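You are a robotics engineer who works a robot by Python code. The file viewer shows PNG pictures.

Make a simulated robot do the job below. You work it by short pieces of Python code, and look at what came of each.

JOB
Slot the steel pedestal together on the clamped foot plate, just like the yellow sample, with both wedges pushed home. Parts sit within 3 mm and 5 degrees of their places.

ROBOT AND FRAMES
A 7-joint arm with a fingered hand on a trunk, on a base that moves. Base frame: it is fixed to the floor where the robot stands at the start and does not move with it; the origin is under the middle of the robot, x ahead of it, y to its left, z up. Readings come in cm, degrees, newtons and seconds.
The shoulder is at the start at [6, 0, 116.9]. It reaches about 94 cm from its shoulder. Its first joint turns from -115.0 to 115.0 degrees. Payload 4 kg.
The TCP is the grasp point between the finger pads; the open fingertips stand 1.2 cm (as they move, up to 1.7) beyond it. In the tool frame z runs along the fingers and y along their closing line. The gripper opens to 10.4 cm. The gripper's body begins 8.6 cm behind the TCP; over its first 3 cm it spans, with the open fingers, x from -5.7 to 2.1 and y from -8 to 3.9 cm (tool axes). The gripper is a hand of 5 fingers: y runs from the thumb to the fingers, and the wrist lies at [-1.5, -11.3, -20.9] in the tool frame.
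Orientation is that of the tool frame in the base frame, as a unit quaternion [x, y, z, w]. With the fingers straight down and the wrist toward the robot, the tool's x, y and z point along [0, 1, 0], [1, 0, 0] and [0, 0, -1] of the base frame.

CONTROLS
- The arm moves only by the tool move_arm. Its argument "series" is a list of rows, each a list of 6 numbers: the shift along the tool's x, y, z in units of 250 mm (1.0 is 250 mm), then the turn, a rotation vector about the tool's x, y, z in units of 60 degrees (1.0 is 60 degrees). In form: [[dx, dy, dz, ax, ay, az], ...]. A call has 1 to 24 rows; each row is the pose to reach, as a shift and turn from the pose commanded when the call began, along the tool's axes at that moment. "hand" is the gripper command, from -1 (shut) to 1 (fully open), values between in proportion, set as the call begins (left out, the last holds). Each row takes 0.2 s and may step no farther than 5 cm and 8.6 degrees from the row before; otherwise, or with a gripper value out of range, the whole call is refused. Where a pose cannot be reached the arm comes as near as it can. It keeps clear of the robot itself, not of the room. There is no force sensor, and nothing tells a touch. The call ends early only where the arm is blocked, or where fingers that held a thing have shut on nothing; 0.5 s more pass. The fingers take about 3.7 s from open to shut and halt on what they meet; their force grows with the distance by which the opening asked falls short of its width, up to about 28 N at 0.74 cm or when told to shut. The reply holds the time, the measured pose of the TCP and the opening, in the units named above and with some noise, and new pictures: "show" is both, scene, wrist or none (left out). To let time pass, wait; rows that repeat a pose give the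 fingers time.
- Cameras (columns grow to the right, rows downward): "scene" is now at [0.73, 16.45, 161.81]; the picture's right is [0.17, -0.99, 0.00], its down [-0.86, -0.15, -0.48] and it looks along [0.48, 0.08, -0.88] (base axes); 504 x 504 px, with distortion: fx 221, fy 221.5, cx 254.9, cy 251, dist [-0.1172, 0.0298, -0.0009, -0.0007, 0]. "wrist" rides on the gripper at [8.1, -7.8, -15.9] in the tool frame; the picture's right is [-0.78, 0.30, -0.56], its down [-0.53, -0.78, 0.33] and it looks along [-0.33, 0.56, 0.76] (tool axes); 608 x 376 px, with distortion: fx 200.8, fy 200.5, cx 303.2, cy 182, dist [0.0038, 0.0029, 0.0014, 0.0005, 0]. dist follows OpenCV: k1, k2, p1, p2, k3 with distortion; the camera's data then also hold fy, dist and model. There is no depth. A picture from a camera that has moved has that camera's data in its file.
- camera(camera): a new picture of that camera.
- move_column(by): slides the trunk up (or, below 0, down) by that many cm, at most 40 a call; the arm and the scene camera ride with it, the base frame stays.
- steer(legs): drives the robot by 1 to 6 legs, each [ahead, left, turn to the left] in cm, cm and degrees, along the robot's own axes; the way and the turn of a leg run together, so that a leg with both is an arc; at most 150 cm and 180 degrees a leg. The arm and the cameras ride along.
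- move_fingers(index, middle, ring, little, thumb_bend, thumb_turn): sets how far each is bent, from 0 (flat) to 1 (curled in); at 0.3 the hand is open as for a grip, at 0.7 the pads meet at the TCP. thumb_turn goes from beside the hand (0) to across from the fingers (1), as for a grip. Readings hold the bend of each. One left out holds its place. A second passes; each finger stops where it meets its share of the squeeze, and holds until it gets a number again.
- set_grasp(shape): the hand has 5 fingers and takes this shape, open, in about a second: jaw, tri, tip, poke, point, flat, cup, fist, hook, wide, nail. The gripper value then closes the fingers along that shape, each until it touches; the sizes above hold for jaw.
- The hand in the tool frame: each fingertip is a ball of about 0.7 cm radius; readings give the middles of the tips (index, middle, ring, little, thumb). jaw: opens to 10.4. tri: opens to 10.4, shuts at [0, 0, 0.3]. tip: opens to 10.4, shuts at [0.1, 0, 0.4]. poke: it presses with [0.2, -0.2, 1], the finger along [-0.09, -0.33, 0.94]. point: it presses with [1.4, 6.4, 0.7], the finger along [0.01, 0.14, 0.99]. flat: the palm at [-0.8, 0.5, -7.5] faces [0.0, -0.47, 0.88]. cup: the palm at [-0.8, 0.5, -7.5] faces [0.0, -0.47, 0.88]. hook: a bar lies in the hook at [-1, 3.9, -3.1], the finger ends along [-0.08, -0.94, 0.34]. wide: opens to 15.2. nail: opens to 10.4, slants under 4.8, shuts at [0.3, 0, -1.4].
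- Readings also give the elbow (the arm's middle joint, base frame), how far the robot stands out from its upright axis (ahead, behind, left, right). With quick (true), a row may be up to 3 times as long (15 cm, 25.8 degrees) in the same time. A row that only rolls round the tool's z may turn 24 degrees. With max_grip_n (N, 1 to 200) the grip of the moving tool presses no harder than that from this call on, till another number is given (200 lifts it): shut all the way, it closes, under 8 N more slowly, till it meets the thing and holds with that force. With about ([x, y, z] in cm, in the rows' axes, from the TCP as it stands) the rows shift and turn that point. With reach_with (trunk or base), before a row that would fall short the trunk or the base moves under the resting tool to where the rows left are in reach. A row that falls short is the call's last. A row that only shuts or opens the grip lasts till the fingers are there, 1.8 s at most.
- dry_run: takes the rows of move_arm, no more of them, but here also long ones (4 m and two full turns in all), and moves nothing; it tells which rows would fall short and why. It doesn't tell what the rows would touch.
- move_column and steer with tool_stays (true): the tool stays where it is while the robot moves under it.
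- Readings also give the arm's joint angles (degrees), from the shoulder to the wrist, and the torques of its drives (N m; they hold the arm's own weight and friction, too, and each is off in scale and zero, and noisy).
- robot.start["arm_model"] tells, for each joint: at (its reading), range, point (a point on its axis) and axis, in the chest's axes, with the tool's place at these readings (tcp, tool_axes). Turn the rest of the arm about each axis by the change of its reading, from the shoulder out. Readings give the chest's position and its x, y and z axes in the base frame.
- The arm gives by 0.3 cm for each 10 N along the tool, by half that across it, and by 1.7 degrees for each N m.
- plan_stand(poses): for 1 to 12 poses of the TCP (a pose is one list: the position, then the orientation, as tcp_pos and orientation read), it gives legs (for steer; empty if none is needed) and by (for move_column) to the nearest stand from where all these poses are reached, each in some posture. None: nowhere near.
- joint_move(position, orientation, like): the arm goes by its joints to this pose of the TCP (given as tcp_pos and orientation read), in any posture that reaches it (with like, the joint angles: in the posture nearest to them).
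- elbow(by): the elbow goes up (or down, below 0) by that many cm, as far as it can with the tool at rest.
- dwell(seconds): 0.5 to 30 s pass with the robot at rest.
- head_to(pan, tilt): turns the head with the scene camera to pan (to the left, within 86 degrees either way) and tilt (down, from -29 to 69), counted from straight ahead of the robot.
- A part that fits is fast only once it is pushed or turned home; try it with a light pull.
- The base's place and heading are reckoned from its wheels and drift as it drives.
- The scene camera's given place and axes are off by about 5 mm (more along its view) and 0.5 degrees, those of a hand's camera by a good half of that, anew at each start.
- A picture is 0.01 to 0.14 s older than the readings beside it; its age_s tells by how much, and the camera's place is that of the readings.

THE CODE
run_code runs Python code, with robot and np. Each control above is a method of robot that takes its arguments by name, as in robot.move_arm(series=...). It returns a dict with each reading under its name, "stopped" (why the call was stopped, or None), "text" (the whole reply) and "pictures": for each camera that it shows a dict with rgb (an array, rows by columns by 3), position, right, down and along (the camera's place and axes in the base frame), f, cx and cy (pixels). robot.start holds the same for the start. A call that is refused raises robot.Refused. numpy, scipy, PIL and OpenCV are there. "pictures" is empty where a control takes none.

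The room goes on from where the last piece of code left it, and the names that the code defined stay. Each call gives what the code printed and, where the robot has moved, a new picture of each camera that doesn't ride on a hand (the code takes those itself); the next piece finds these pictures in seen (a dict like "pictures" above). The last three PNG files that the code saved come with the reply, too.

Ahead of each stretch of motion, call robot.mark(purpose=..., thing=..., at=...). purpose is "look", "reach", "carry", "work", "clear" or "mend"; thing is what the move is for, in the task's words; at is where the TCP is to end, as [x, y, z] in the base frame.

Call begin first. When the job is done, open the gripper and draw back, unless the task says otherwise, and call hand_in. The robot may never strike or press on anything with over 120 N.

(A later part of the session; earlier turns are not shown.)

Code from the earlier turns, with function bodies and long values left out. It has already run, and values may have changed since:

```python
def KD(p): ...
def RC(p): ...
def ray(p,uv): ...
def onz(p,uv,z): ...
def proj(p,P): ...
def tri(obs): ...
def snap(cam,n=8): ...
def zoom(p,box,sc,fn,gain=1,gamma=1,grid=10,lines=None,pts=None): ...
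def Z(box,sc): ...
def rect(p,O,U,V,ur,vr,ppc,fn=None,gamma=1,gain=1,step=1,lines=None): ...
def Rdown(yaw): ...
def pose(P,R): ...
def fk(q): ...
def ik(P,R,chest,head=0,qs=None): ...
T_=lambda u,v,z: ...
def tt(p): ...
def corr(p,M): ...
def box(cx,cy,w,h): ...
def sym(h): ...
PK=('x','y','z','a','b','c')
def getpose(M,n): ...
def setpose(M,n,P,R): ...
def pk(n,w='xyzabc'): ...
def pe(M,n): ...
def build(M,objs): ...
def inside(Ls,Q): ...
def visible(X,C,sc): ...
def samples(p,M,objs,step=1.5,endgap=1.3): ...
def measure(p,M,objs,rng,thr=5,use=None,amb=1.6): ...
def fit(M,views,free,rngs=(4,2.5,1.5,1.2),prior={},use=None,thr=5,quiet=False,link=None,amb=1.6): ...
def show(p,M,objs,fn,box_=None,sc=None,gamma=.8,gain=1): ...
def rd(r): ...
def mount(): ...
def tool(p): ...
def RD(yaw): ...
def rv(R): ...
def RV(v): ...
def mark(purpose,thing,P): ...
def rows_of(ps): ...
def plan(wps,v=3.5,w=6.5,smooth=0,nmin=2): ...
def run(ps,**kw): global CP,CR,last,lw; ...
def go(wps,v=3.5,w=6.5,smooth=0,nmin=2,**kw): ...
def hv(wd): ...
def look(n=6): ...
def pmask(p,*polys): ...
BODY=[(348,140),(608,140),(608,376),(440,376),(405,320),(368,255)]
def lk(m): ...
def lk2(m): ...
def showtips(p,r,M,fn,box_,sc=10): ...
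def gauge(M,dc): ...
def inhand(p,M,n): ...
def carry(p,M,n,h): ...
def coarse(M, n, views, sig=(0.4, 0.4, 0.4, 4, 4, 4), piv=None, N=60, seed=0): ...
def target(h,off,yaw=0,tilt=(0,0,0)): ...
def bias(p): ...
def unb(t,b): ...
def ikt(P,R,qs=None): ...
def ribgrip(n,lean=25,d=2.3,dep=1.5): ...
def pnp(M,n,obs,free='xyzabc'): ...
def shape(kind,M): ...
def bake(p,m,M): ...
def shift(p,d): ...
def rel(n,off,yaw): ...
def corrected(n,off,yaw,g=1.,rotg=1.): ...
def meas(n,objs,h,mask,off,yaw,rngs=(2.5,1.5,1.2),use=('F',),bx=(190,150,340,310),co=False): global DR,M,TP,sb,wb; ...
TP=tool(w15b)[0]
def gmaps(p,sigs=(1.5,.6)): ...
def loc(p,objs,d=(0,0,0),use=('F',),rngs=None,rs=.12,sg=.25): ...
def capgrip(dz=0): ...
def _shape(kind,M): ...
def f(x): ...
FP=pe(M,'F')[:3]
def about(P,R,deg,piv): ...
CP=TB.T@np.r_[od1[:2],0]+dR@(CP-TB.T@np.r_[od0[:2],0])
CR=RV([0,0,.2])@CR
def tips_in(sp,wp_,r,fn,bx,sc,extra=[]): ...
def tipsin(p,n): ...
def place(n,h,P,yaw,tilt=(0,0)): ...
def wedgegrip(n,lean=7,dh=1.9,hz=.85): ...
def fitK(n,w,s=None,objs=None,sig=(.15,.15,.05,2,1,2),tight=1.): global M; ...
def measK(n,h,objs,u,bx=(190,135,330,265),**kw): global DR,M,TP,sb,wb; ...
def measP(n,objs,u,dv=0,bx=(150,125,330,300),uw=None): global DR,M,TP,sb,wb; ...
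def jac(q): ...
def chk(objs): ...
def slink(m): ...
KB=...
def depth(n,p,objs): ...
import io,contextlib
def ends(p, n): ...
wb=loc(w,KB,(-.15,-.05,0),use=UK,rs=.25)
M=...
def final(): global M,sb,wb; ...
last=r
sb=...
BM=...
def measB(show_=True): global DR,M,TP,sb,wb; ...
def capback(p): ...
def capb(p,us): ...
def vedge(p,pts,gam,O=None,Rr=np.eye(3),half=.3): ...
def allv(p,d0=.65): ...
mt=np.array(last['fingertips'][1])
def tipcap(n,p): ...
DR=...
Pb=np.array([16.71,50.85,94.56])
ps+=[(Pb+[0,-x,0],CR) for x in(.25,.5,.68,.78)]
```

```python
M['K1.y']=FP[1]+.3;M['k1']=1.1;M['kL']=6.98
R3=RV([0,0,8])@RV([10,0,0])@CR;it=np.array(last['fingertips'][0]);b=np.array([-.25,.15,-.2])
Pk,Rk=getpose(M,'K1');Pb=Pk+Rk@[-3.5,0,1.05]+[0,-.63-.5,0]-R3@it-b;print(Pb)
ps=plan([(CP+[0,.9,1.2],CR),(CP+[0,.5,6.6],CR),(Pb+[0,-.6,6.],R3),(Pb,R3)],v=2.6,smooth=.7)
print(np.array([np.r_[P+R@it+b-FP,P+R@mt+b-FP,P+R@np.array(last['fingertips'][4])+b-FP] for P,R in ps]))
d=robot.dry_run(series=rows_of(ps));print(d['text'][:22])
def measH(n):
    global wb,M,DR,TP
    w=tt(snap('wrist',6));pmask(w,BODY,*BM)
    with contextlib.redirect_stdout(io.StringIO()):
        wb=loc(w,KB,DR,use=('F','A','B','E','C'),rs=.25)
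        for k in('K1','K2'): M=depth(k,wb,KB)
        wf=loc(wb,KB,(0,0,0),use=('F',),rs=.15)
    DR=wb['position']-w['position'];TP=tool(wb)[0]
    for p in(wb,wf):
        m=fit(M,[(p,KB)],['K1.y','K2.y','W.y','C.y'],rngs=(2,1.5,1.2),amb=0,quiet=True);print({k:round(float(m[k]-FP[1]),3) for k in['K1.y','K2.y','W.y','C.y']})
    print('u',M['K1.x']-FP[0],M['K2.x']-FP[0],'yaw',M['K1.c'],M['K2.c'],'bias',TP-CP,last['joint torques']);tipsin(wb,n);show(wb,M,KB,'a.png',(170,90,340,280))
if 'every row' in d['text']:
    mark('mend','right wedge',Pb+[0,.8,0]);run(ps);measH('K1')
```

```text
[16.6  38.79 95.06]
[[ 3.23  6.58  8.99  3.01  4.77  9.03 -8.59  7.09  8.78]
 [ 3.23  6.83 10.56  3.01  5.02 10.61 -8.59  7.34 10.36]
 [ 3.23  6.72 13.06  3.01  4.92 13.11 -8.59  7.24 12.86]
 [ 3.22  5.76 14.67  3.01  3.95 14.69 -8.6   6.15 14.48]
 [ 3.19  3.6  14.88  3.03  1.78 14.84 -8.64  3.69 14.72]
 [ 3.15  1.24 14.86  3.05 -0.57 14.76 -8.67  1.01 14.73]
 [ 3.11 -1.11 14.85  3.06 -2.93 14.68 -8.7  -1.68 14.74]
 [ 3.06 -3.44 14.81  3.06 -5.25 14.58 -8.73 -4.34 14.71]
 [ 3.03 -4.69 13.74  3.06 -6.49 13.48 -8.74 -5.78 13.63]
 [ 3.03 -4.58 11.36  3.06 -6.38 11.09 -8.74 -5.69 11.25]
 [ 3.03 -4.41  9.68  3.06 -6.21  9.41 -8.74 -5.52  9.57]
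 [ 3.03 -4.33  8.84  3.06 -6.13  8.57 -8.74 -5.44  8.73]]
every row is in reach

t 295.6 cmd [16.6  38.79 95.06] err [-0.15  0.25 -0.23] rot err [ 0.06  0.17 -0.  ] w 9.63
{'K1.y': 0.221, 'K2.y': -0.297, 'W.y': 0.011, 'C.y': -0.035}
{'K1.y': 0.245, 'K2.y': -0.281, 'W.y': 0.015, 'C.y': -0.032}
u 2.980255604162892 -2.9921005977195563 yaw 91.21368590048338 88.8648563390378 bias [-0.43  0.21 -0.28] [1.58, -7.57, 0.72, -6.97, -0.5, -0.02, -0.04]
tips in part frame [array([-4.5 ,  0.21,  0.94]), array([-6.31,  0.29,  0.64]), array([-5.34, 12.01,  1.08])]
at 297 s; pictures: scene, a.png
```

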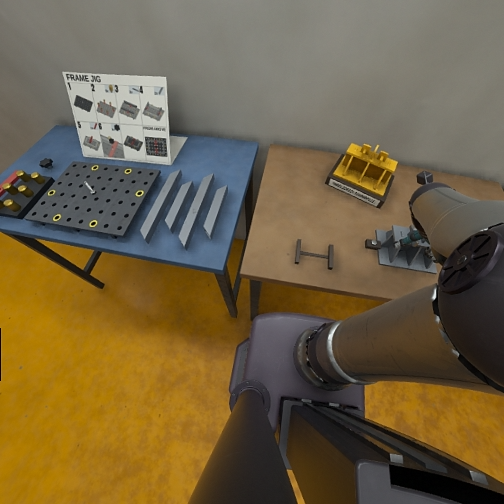

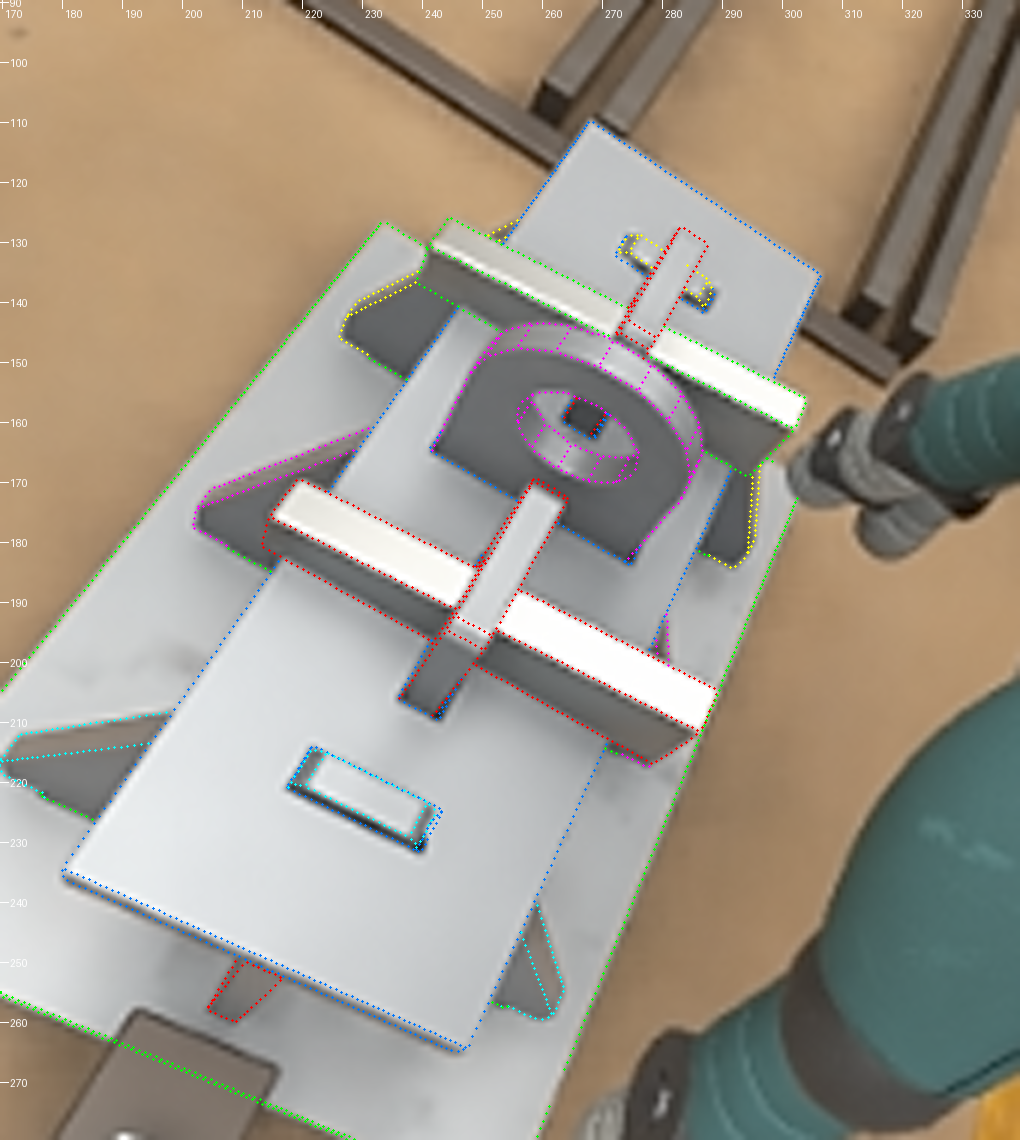

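```python
mark('work','right wedge',CP+[.13,.85,0])
run([(CP+[.1,.2,.03],CR),(CP+[.14,.48,.05],CR),(CP+[.14,.72,.05],CR),(CP+[.13,.85,.05],CR)]);M['K1.y']=FP[1]+.52;measH('K1')
```

```text
t 298.0 cmd [16.73 39.64 95.11] err [-0.07  0.19 -0.21] rot err [-0.01  0.17 -0.15] w 9.63
{'K1.y': 0.573, 'K2.y': -0.301, 'W.y': 0.023, 'C.y': -0.035}
{'K1.y': 0.89, 'K2.y': -0.274, 'W.y': 0.028, 'C.y': -0.031}
u 2.978928288993842 -2.995907885415182 yaw 91.39675725535734 88.79227631820248 bias [-0.28  0.2  -0.21] [0.72, -7.65, 1.36, -7.87, -0.4, -0.13, 0.02]
tips in part frame [array([-4.21, -0.18,  1.04]), array([-5.83,  0.02,  0.75]), array([-4.81, 11.73,  1.2 ])]
at 299 s; pictures: scene, a.png
```

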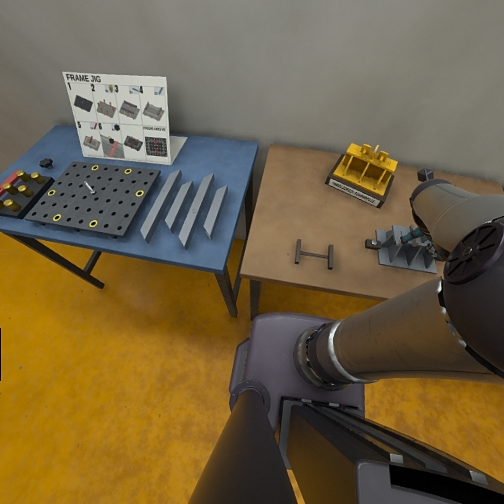

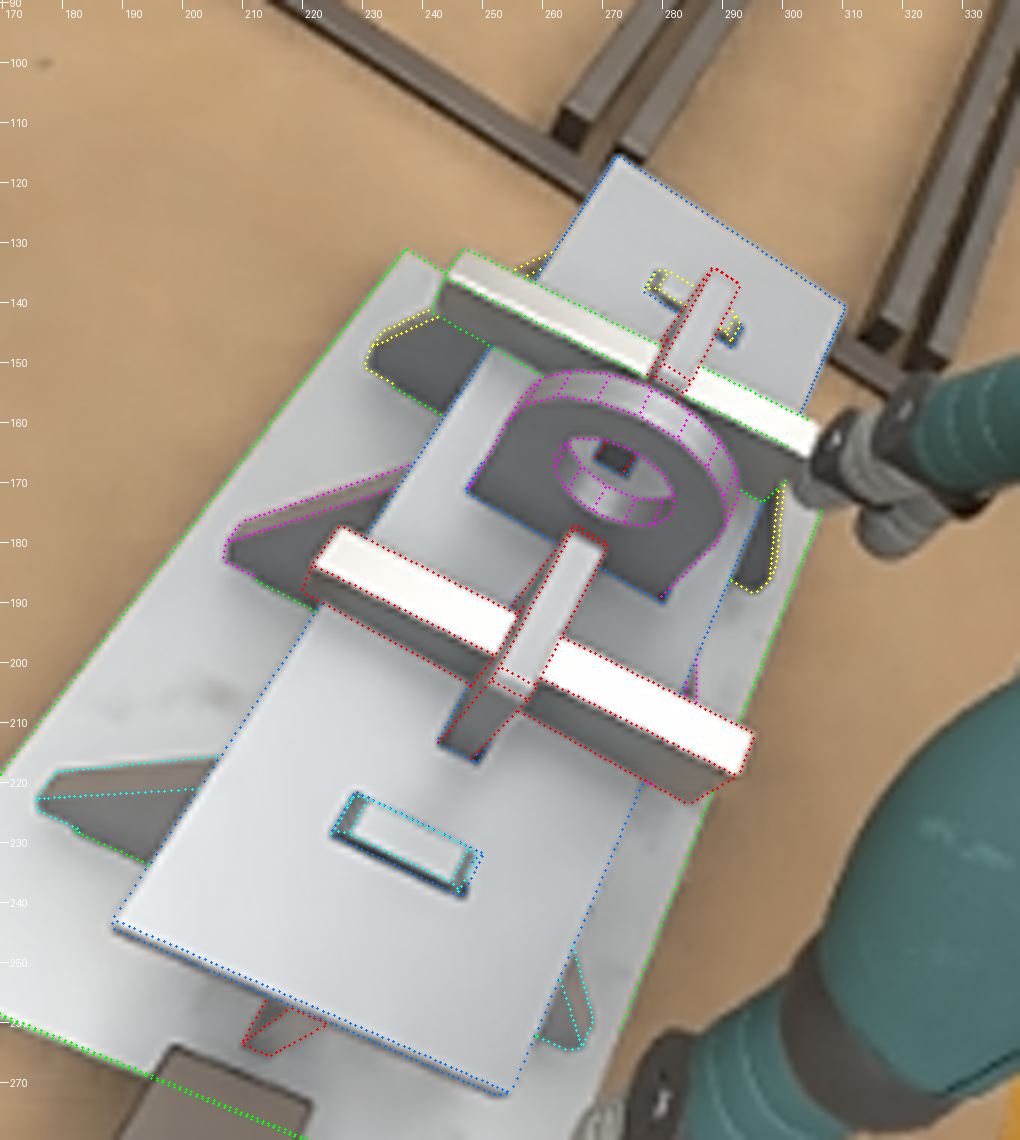

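```python
print([round(vedge(wb,[(2.9+y,4.05,8.9) for y in np.linspace(-.2,.2,5)],g,half=.2)-3.5,3) for g in(1,2.2)],last['fingertips'][0],it)
P1=CP.copy();Pn=P1+[-6.15,-.15,0];mark('work','left wedge',Pn)
ps=plan([(CP+[-.2,-1.65,0],CR),(Pn+[0,-1.6,0],CR),(Pn+[-.03,-1.,0],CR)],v=1.5,smooth=.3)
ps+=[(Pn+[0,-x,0],CR) for x in(.7,.4,.15,0)]
print(np.array([P+R@it+[-.3,.2,-.2]-FP for P,R in ps]))
run(ps);M['K2.y']=FP[1]+.5;measH('K2');print(last['fingertips'][0])
```

```text
[np.float64(0.547), np.float64(0.543)] [0.7, 6.02, 0.32] [0.89 5.9  0.34]
[[ 3.06 -3.88  8.89]
 [ 2.93 -4.77  8.89]
 [ 1.84 -5.1   8.89]
 [ 0.47 -5.12  8.89]
 [-0.9  -5.14  8.89]
 [-2.27 -5.17  8.89]
 [-2.98 -4.97  8.89]
 [-3.07 -4.58  8.89]
 [-3.04 -4.28  8.89]
 [-3.04 -3.98  8.89]
 [-3.04 -3.73  8.89]
 [-3.04 -3.58  8.89]]
t 302.2 cmd [10.58 39.49 95.11] err [-0.12 -0.03 -0.18] rot err [ 0.01  0.11 -0.07] w 9.75
{'K1.y': 0.593, 'K2.y': 0.472, 'W.y': 0.01, 'C.y': -0.038}
{'K1.y': 0.596, 'K2.y': 0.554, 'W.y': 0.008, 'C.y': -0.038}
u 3.005705192076192 -2.95165294347337 yaw 91.05718957972714 89.85215433914472 bias [-0.24  0.15 -0.25] [1.11, -5.77, 0.85, -7.09, -0.55, 0.12, 0.03]
tips in part frame [array([-4.04,  0.15,  1.07]), array([-5.91,  0.04,  0.71]), array([-5.24, 11.78,  1.09])]
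[0.96, 5.76, 0.28]
at 303 s; pictures: scene, a.png
```

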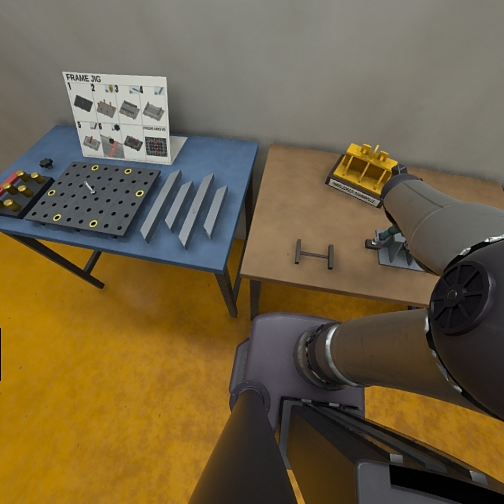

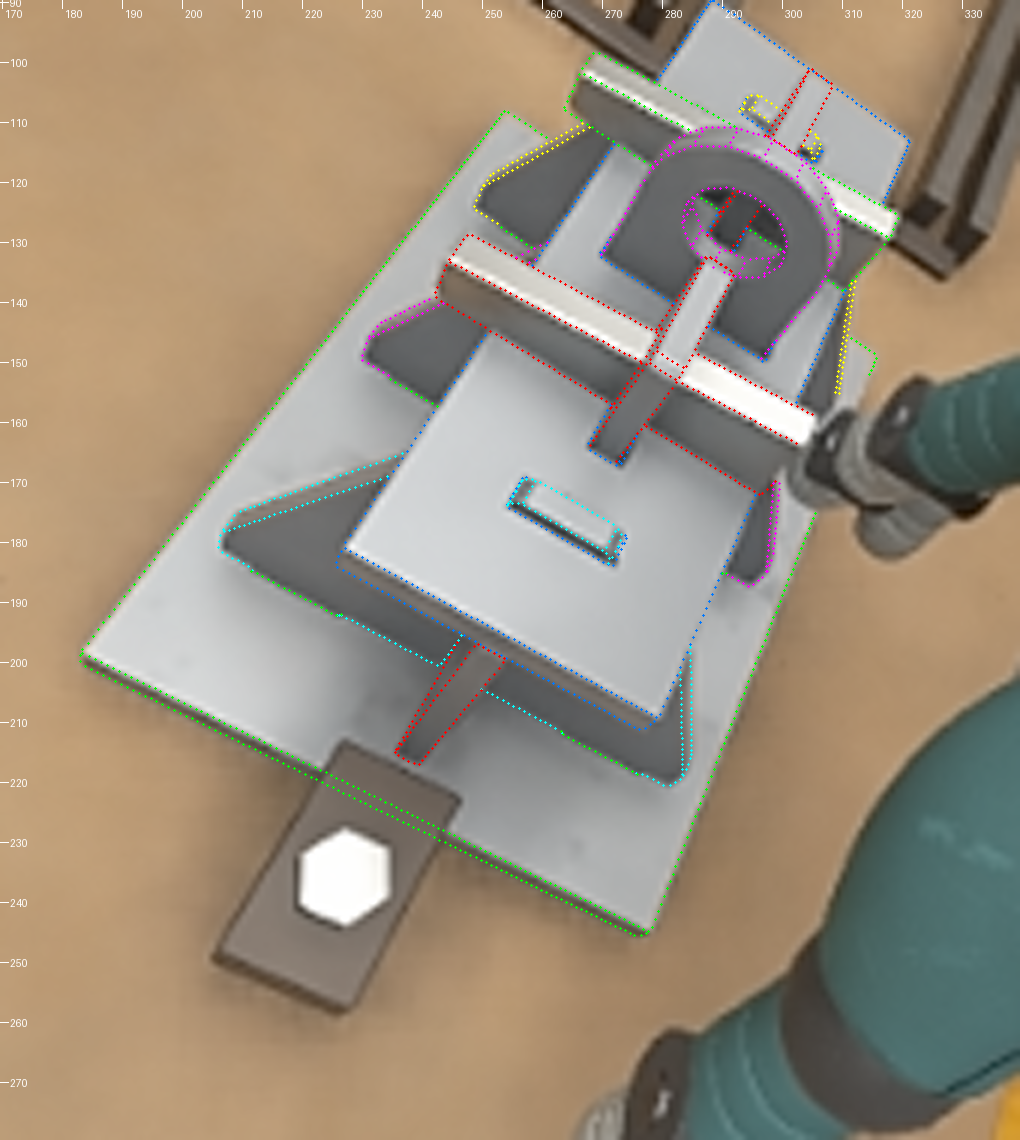

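```python
def tips2(): print('tips',[[round(float(vedge(wb,[(u+y,4.03,8.9) for y in np.linspace(-.2,.2,5)],g,half=.25))-3.5,3) for g in(1,2.2)] for u in(2.93,-2.95)],last['fingertips'][0])
tips2()
run([(CP+[.04,.1,0],CR),(CP+[.06,.17,0],CR)]);M['K2.y']=FP[1]+.55;measH('K2');tips2()
```

```text
tips [[0.523, 0.504], [0.46, 0.456]] [0.96, 5.76, 0.28]
t 305.9 cmd [10.64 39.66 95.11] err [-0.04  0.16 -0.06] rot err [ 0.05  0.12 -0.13] w 9.74
{'K1.y': 0.59, 'K2.y': 0.536, 'W.y': 0.012, 'C.y': -0.034}
{'K1.y': 0.595, 'K2.y': 0.576, 'W.y': 0.011, 'C.y': -0.033}
u 3.006646692388067 -2.9528082543741085 yaw 91.09164712477961 90.07714684627545 bias [-0.25  0.13 -0.18] [1.0, -6.28, 0.81, -7.76, -0.51, 0.0, -0.04]
tips in part frame [array([-4.11,  0.07,  1.1 ]), array([-5.85,  0.02,  0.77]), array([-5.11, 11.75,  1.16])]
tips [[0.522, 0.514], [0.53, 0.529]] [0.82, 5.8, 0.3]
at 307 s; pictures: scene, a.png
```

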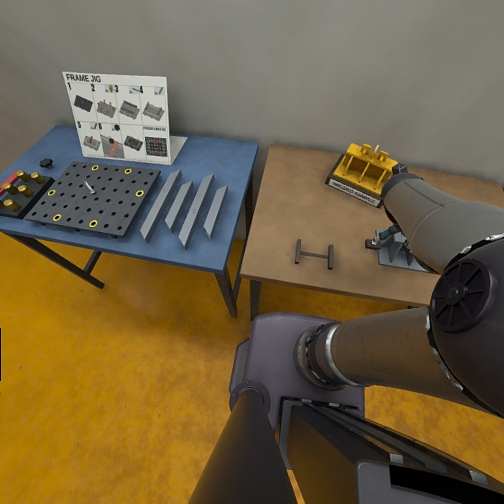

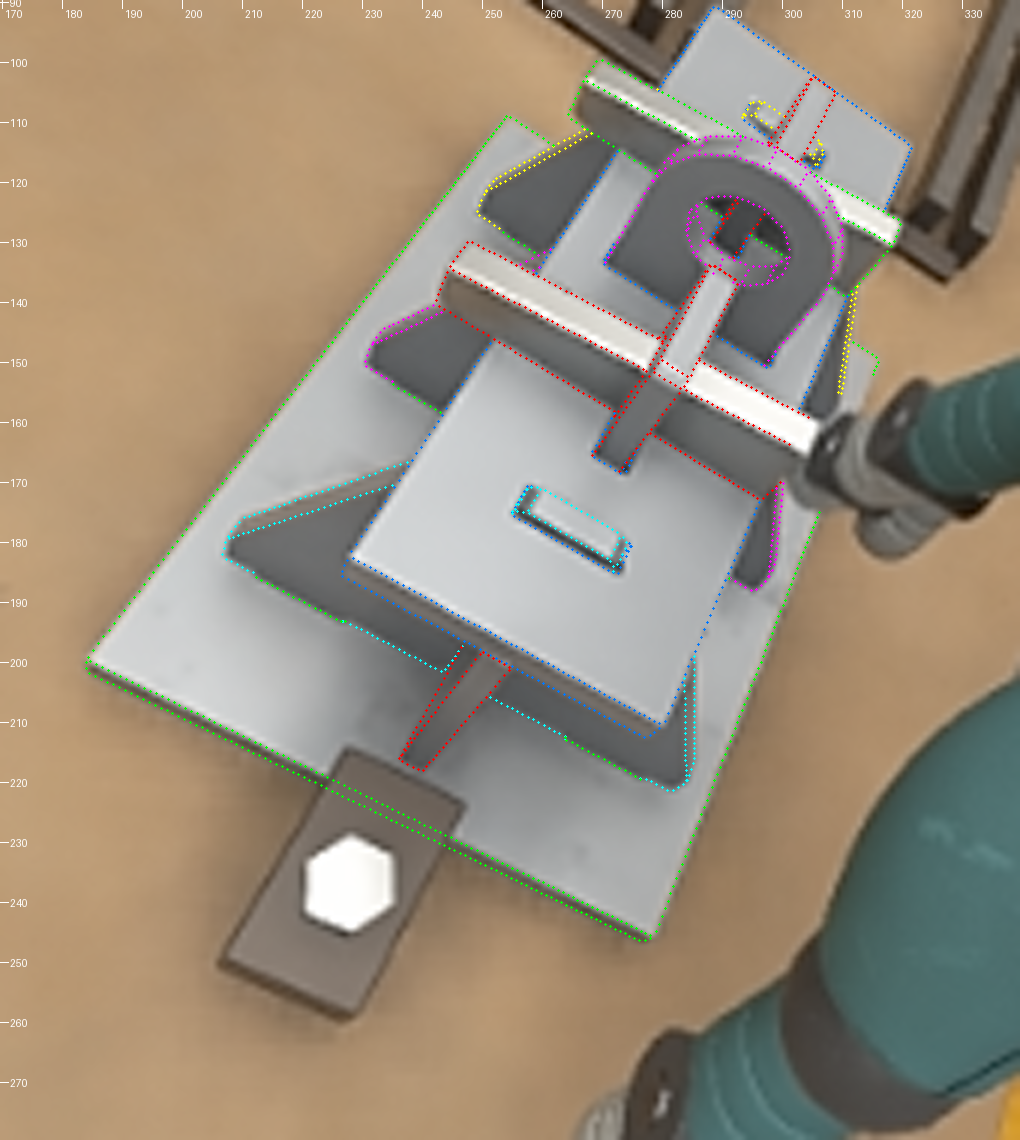

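```python
run([(CP+[0,.09,0],CR)]);print(last['joint torques'],last['fingertips'][0])
Pe=np.array([16.,33.,102.5]);mark('clear','pedestal',Pe)
go([(CP+[0,-2.2,.5],CR),(Pe,CR)],v=2.,smooth=.5)
DR=np.array([-.2,-.15,0]);M['K2.y']=FP[1]+.57;final();allv(wb,.57)
with contextlib.redirect_stdout(io.StringIO()): wF=loc(wb,KB,(0,0,0),use=('F',),rs=.1)
for n in['W','A','E','B','C','K1','K2']:
    m=fit(M,[(wF,KB)],pk(n),rngs=(2,1.5,1.2),amb=0,use=[n],prior={n+'.'+k:v for k,v in zip(PK,(.5,.5,.5,3,3,3))},quiet=True);print(n,pe(m,n)-np.r_[FP,0,0,0])
zoom(wb,(90,80,300,300),5,'a.png');zoom(sb,(230,130,504,310),4,'b.png',grid=0);zoom(wb,(0,0,608,376),2,'c.png',grid=0)
```

```text
t 309.7 cmd [10.64 39.75 95.11] err [-0.05  0.11 -0.16] rot err [ 0.1   0.13 -0.16] w 9.69
[1.19, -6.06, 1.01, -7.34, -0.54, -0.12, 0.03] [0.93, 5.77, 0.31]
t 312.1 cmd [ 16.   33.  102.5] err [ 0.01  0.24 -0.22] rot err [ 0.06  0.1  -0.1 ] w 9.75
K1 [3.   0.42] 90.88 [0.54 0.56]
K2 [-2.97  0.56] 89.66 [0.65 0.58]
W 0.01
1 K1 0.38/0.55=0.463; lugK1 0.04/-0.06=-0.014; K2 0.65/0.58=0.610; lugK2 0.03/-0.04=-0.005; capL -0.02/-0.06=-0.042; capR -0.01/-0.04=-0.025; foot 0.02/-0.01=0.005;
2.2 K1 0.65/0.54=0.597; lugK1 0.05/-0.07=-0.010; K2 0.65/0.57=0.610; lugK2 0.05/-0.04=0.001; capL -0.01/-0.07=-0.037; capR 0.00/-0.05=-0.025; foot 0.03/-0.02=0.006;
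W [ 0.02  0.   -0.18 -0.15  0.16 -0.09]
A [-6.   -0.01  0.11 -0.04 -0.06 90.15]
E [-0.03 -0.03  0.15 -0.01 -0.01 89.85]
B [ 6.03  0.01  0.07 -0.31 -0.38 89.88]
C [ 0.04 -0.01  6.9   1.11 -1.08 -0.14]
K1 [ 2.92  0.45  7.99 -1.5  -2.55 92.48]
K2 [-2.85  0.66  7.5  -0.67 -0.17 89.78]
at 316 s; pictures: scene, a.png, b.png, c.png
```

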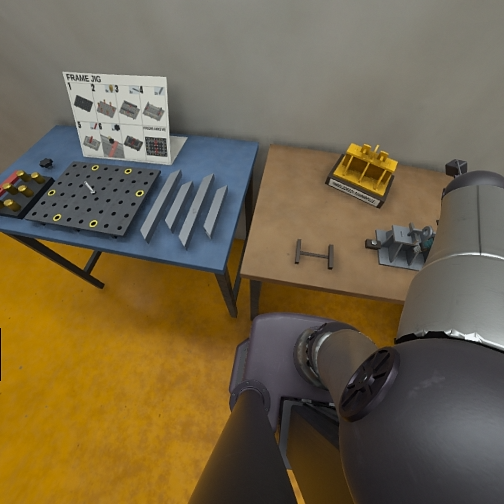

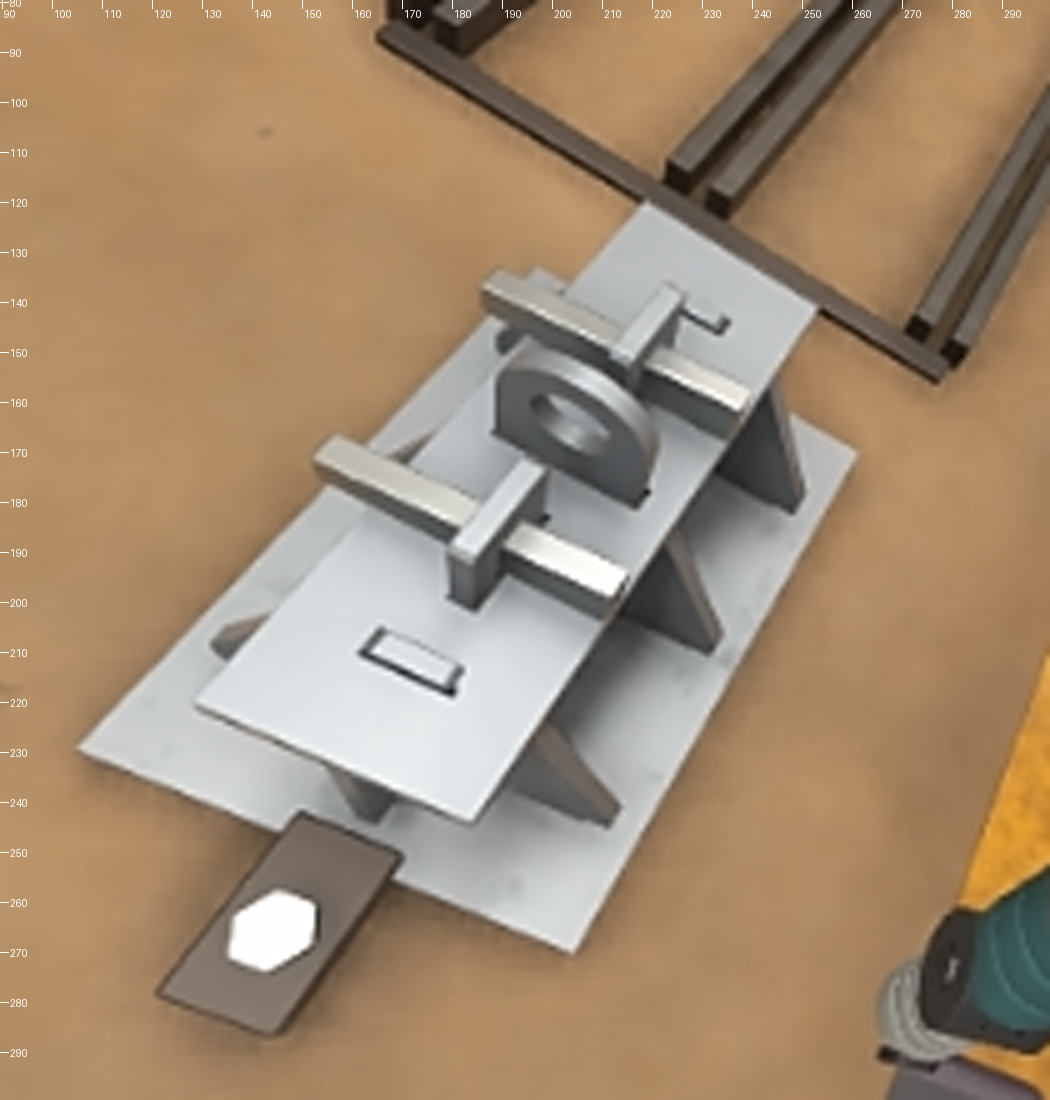

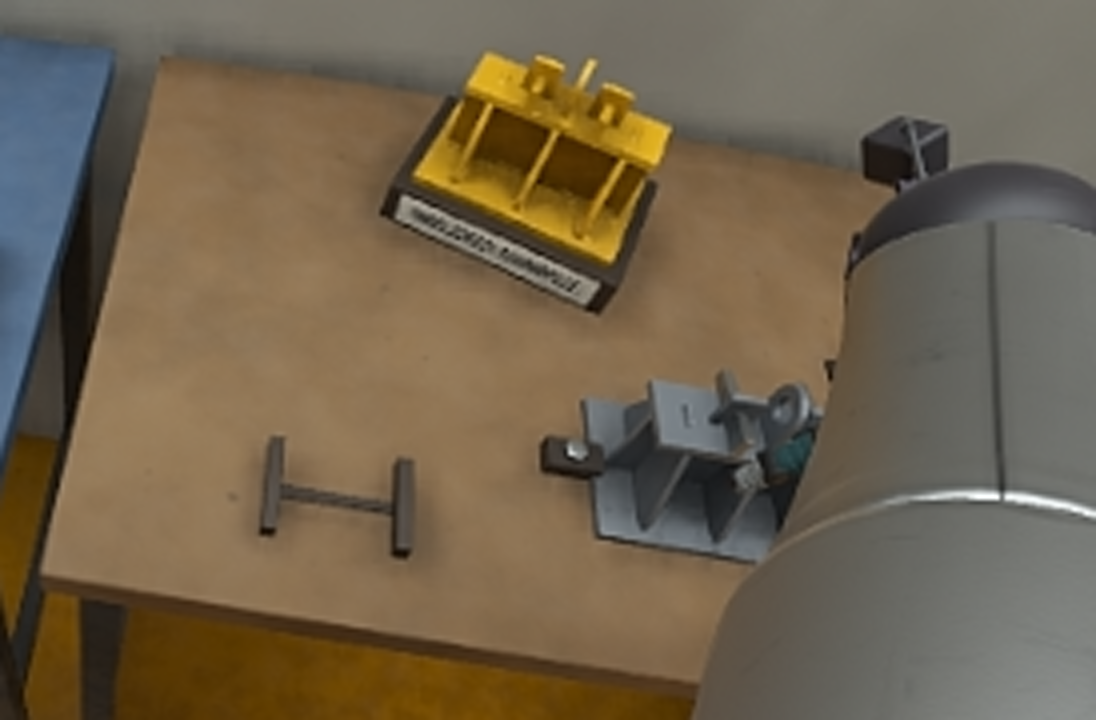

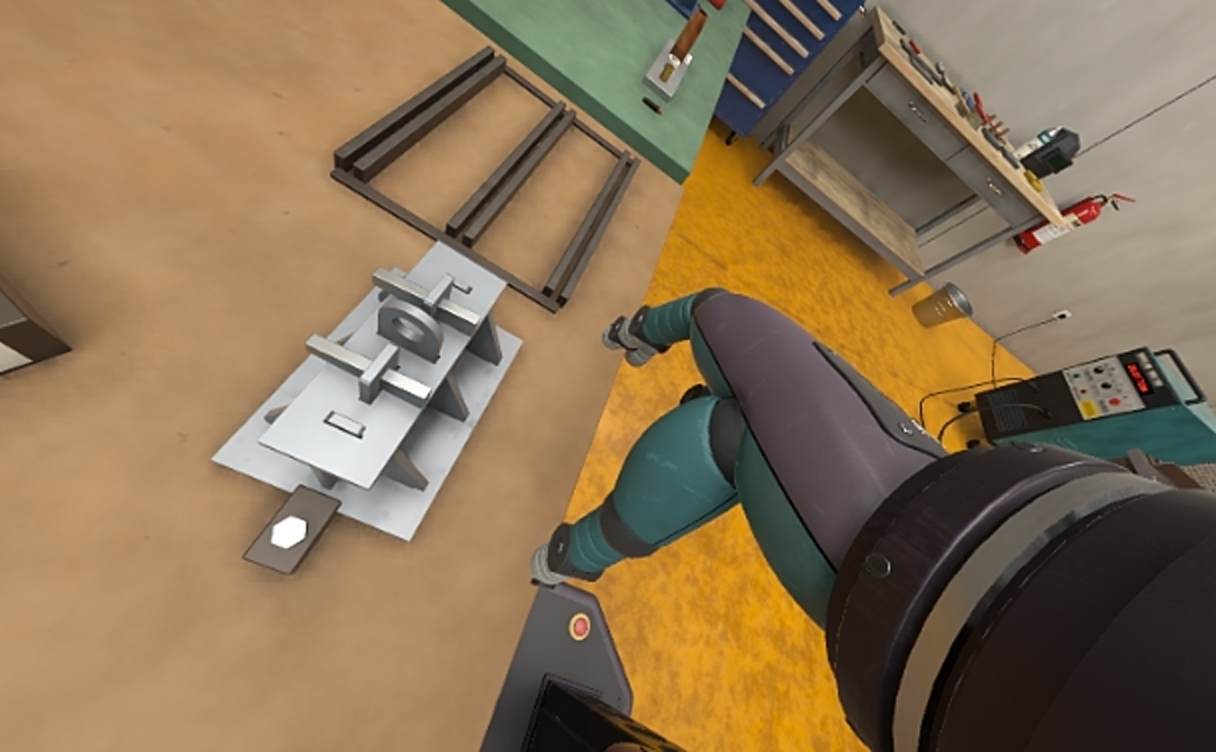

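Request:
hand_in()

```text
Handed in.
```

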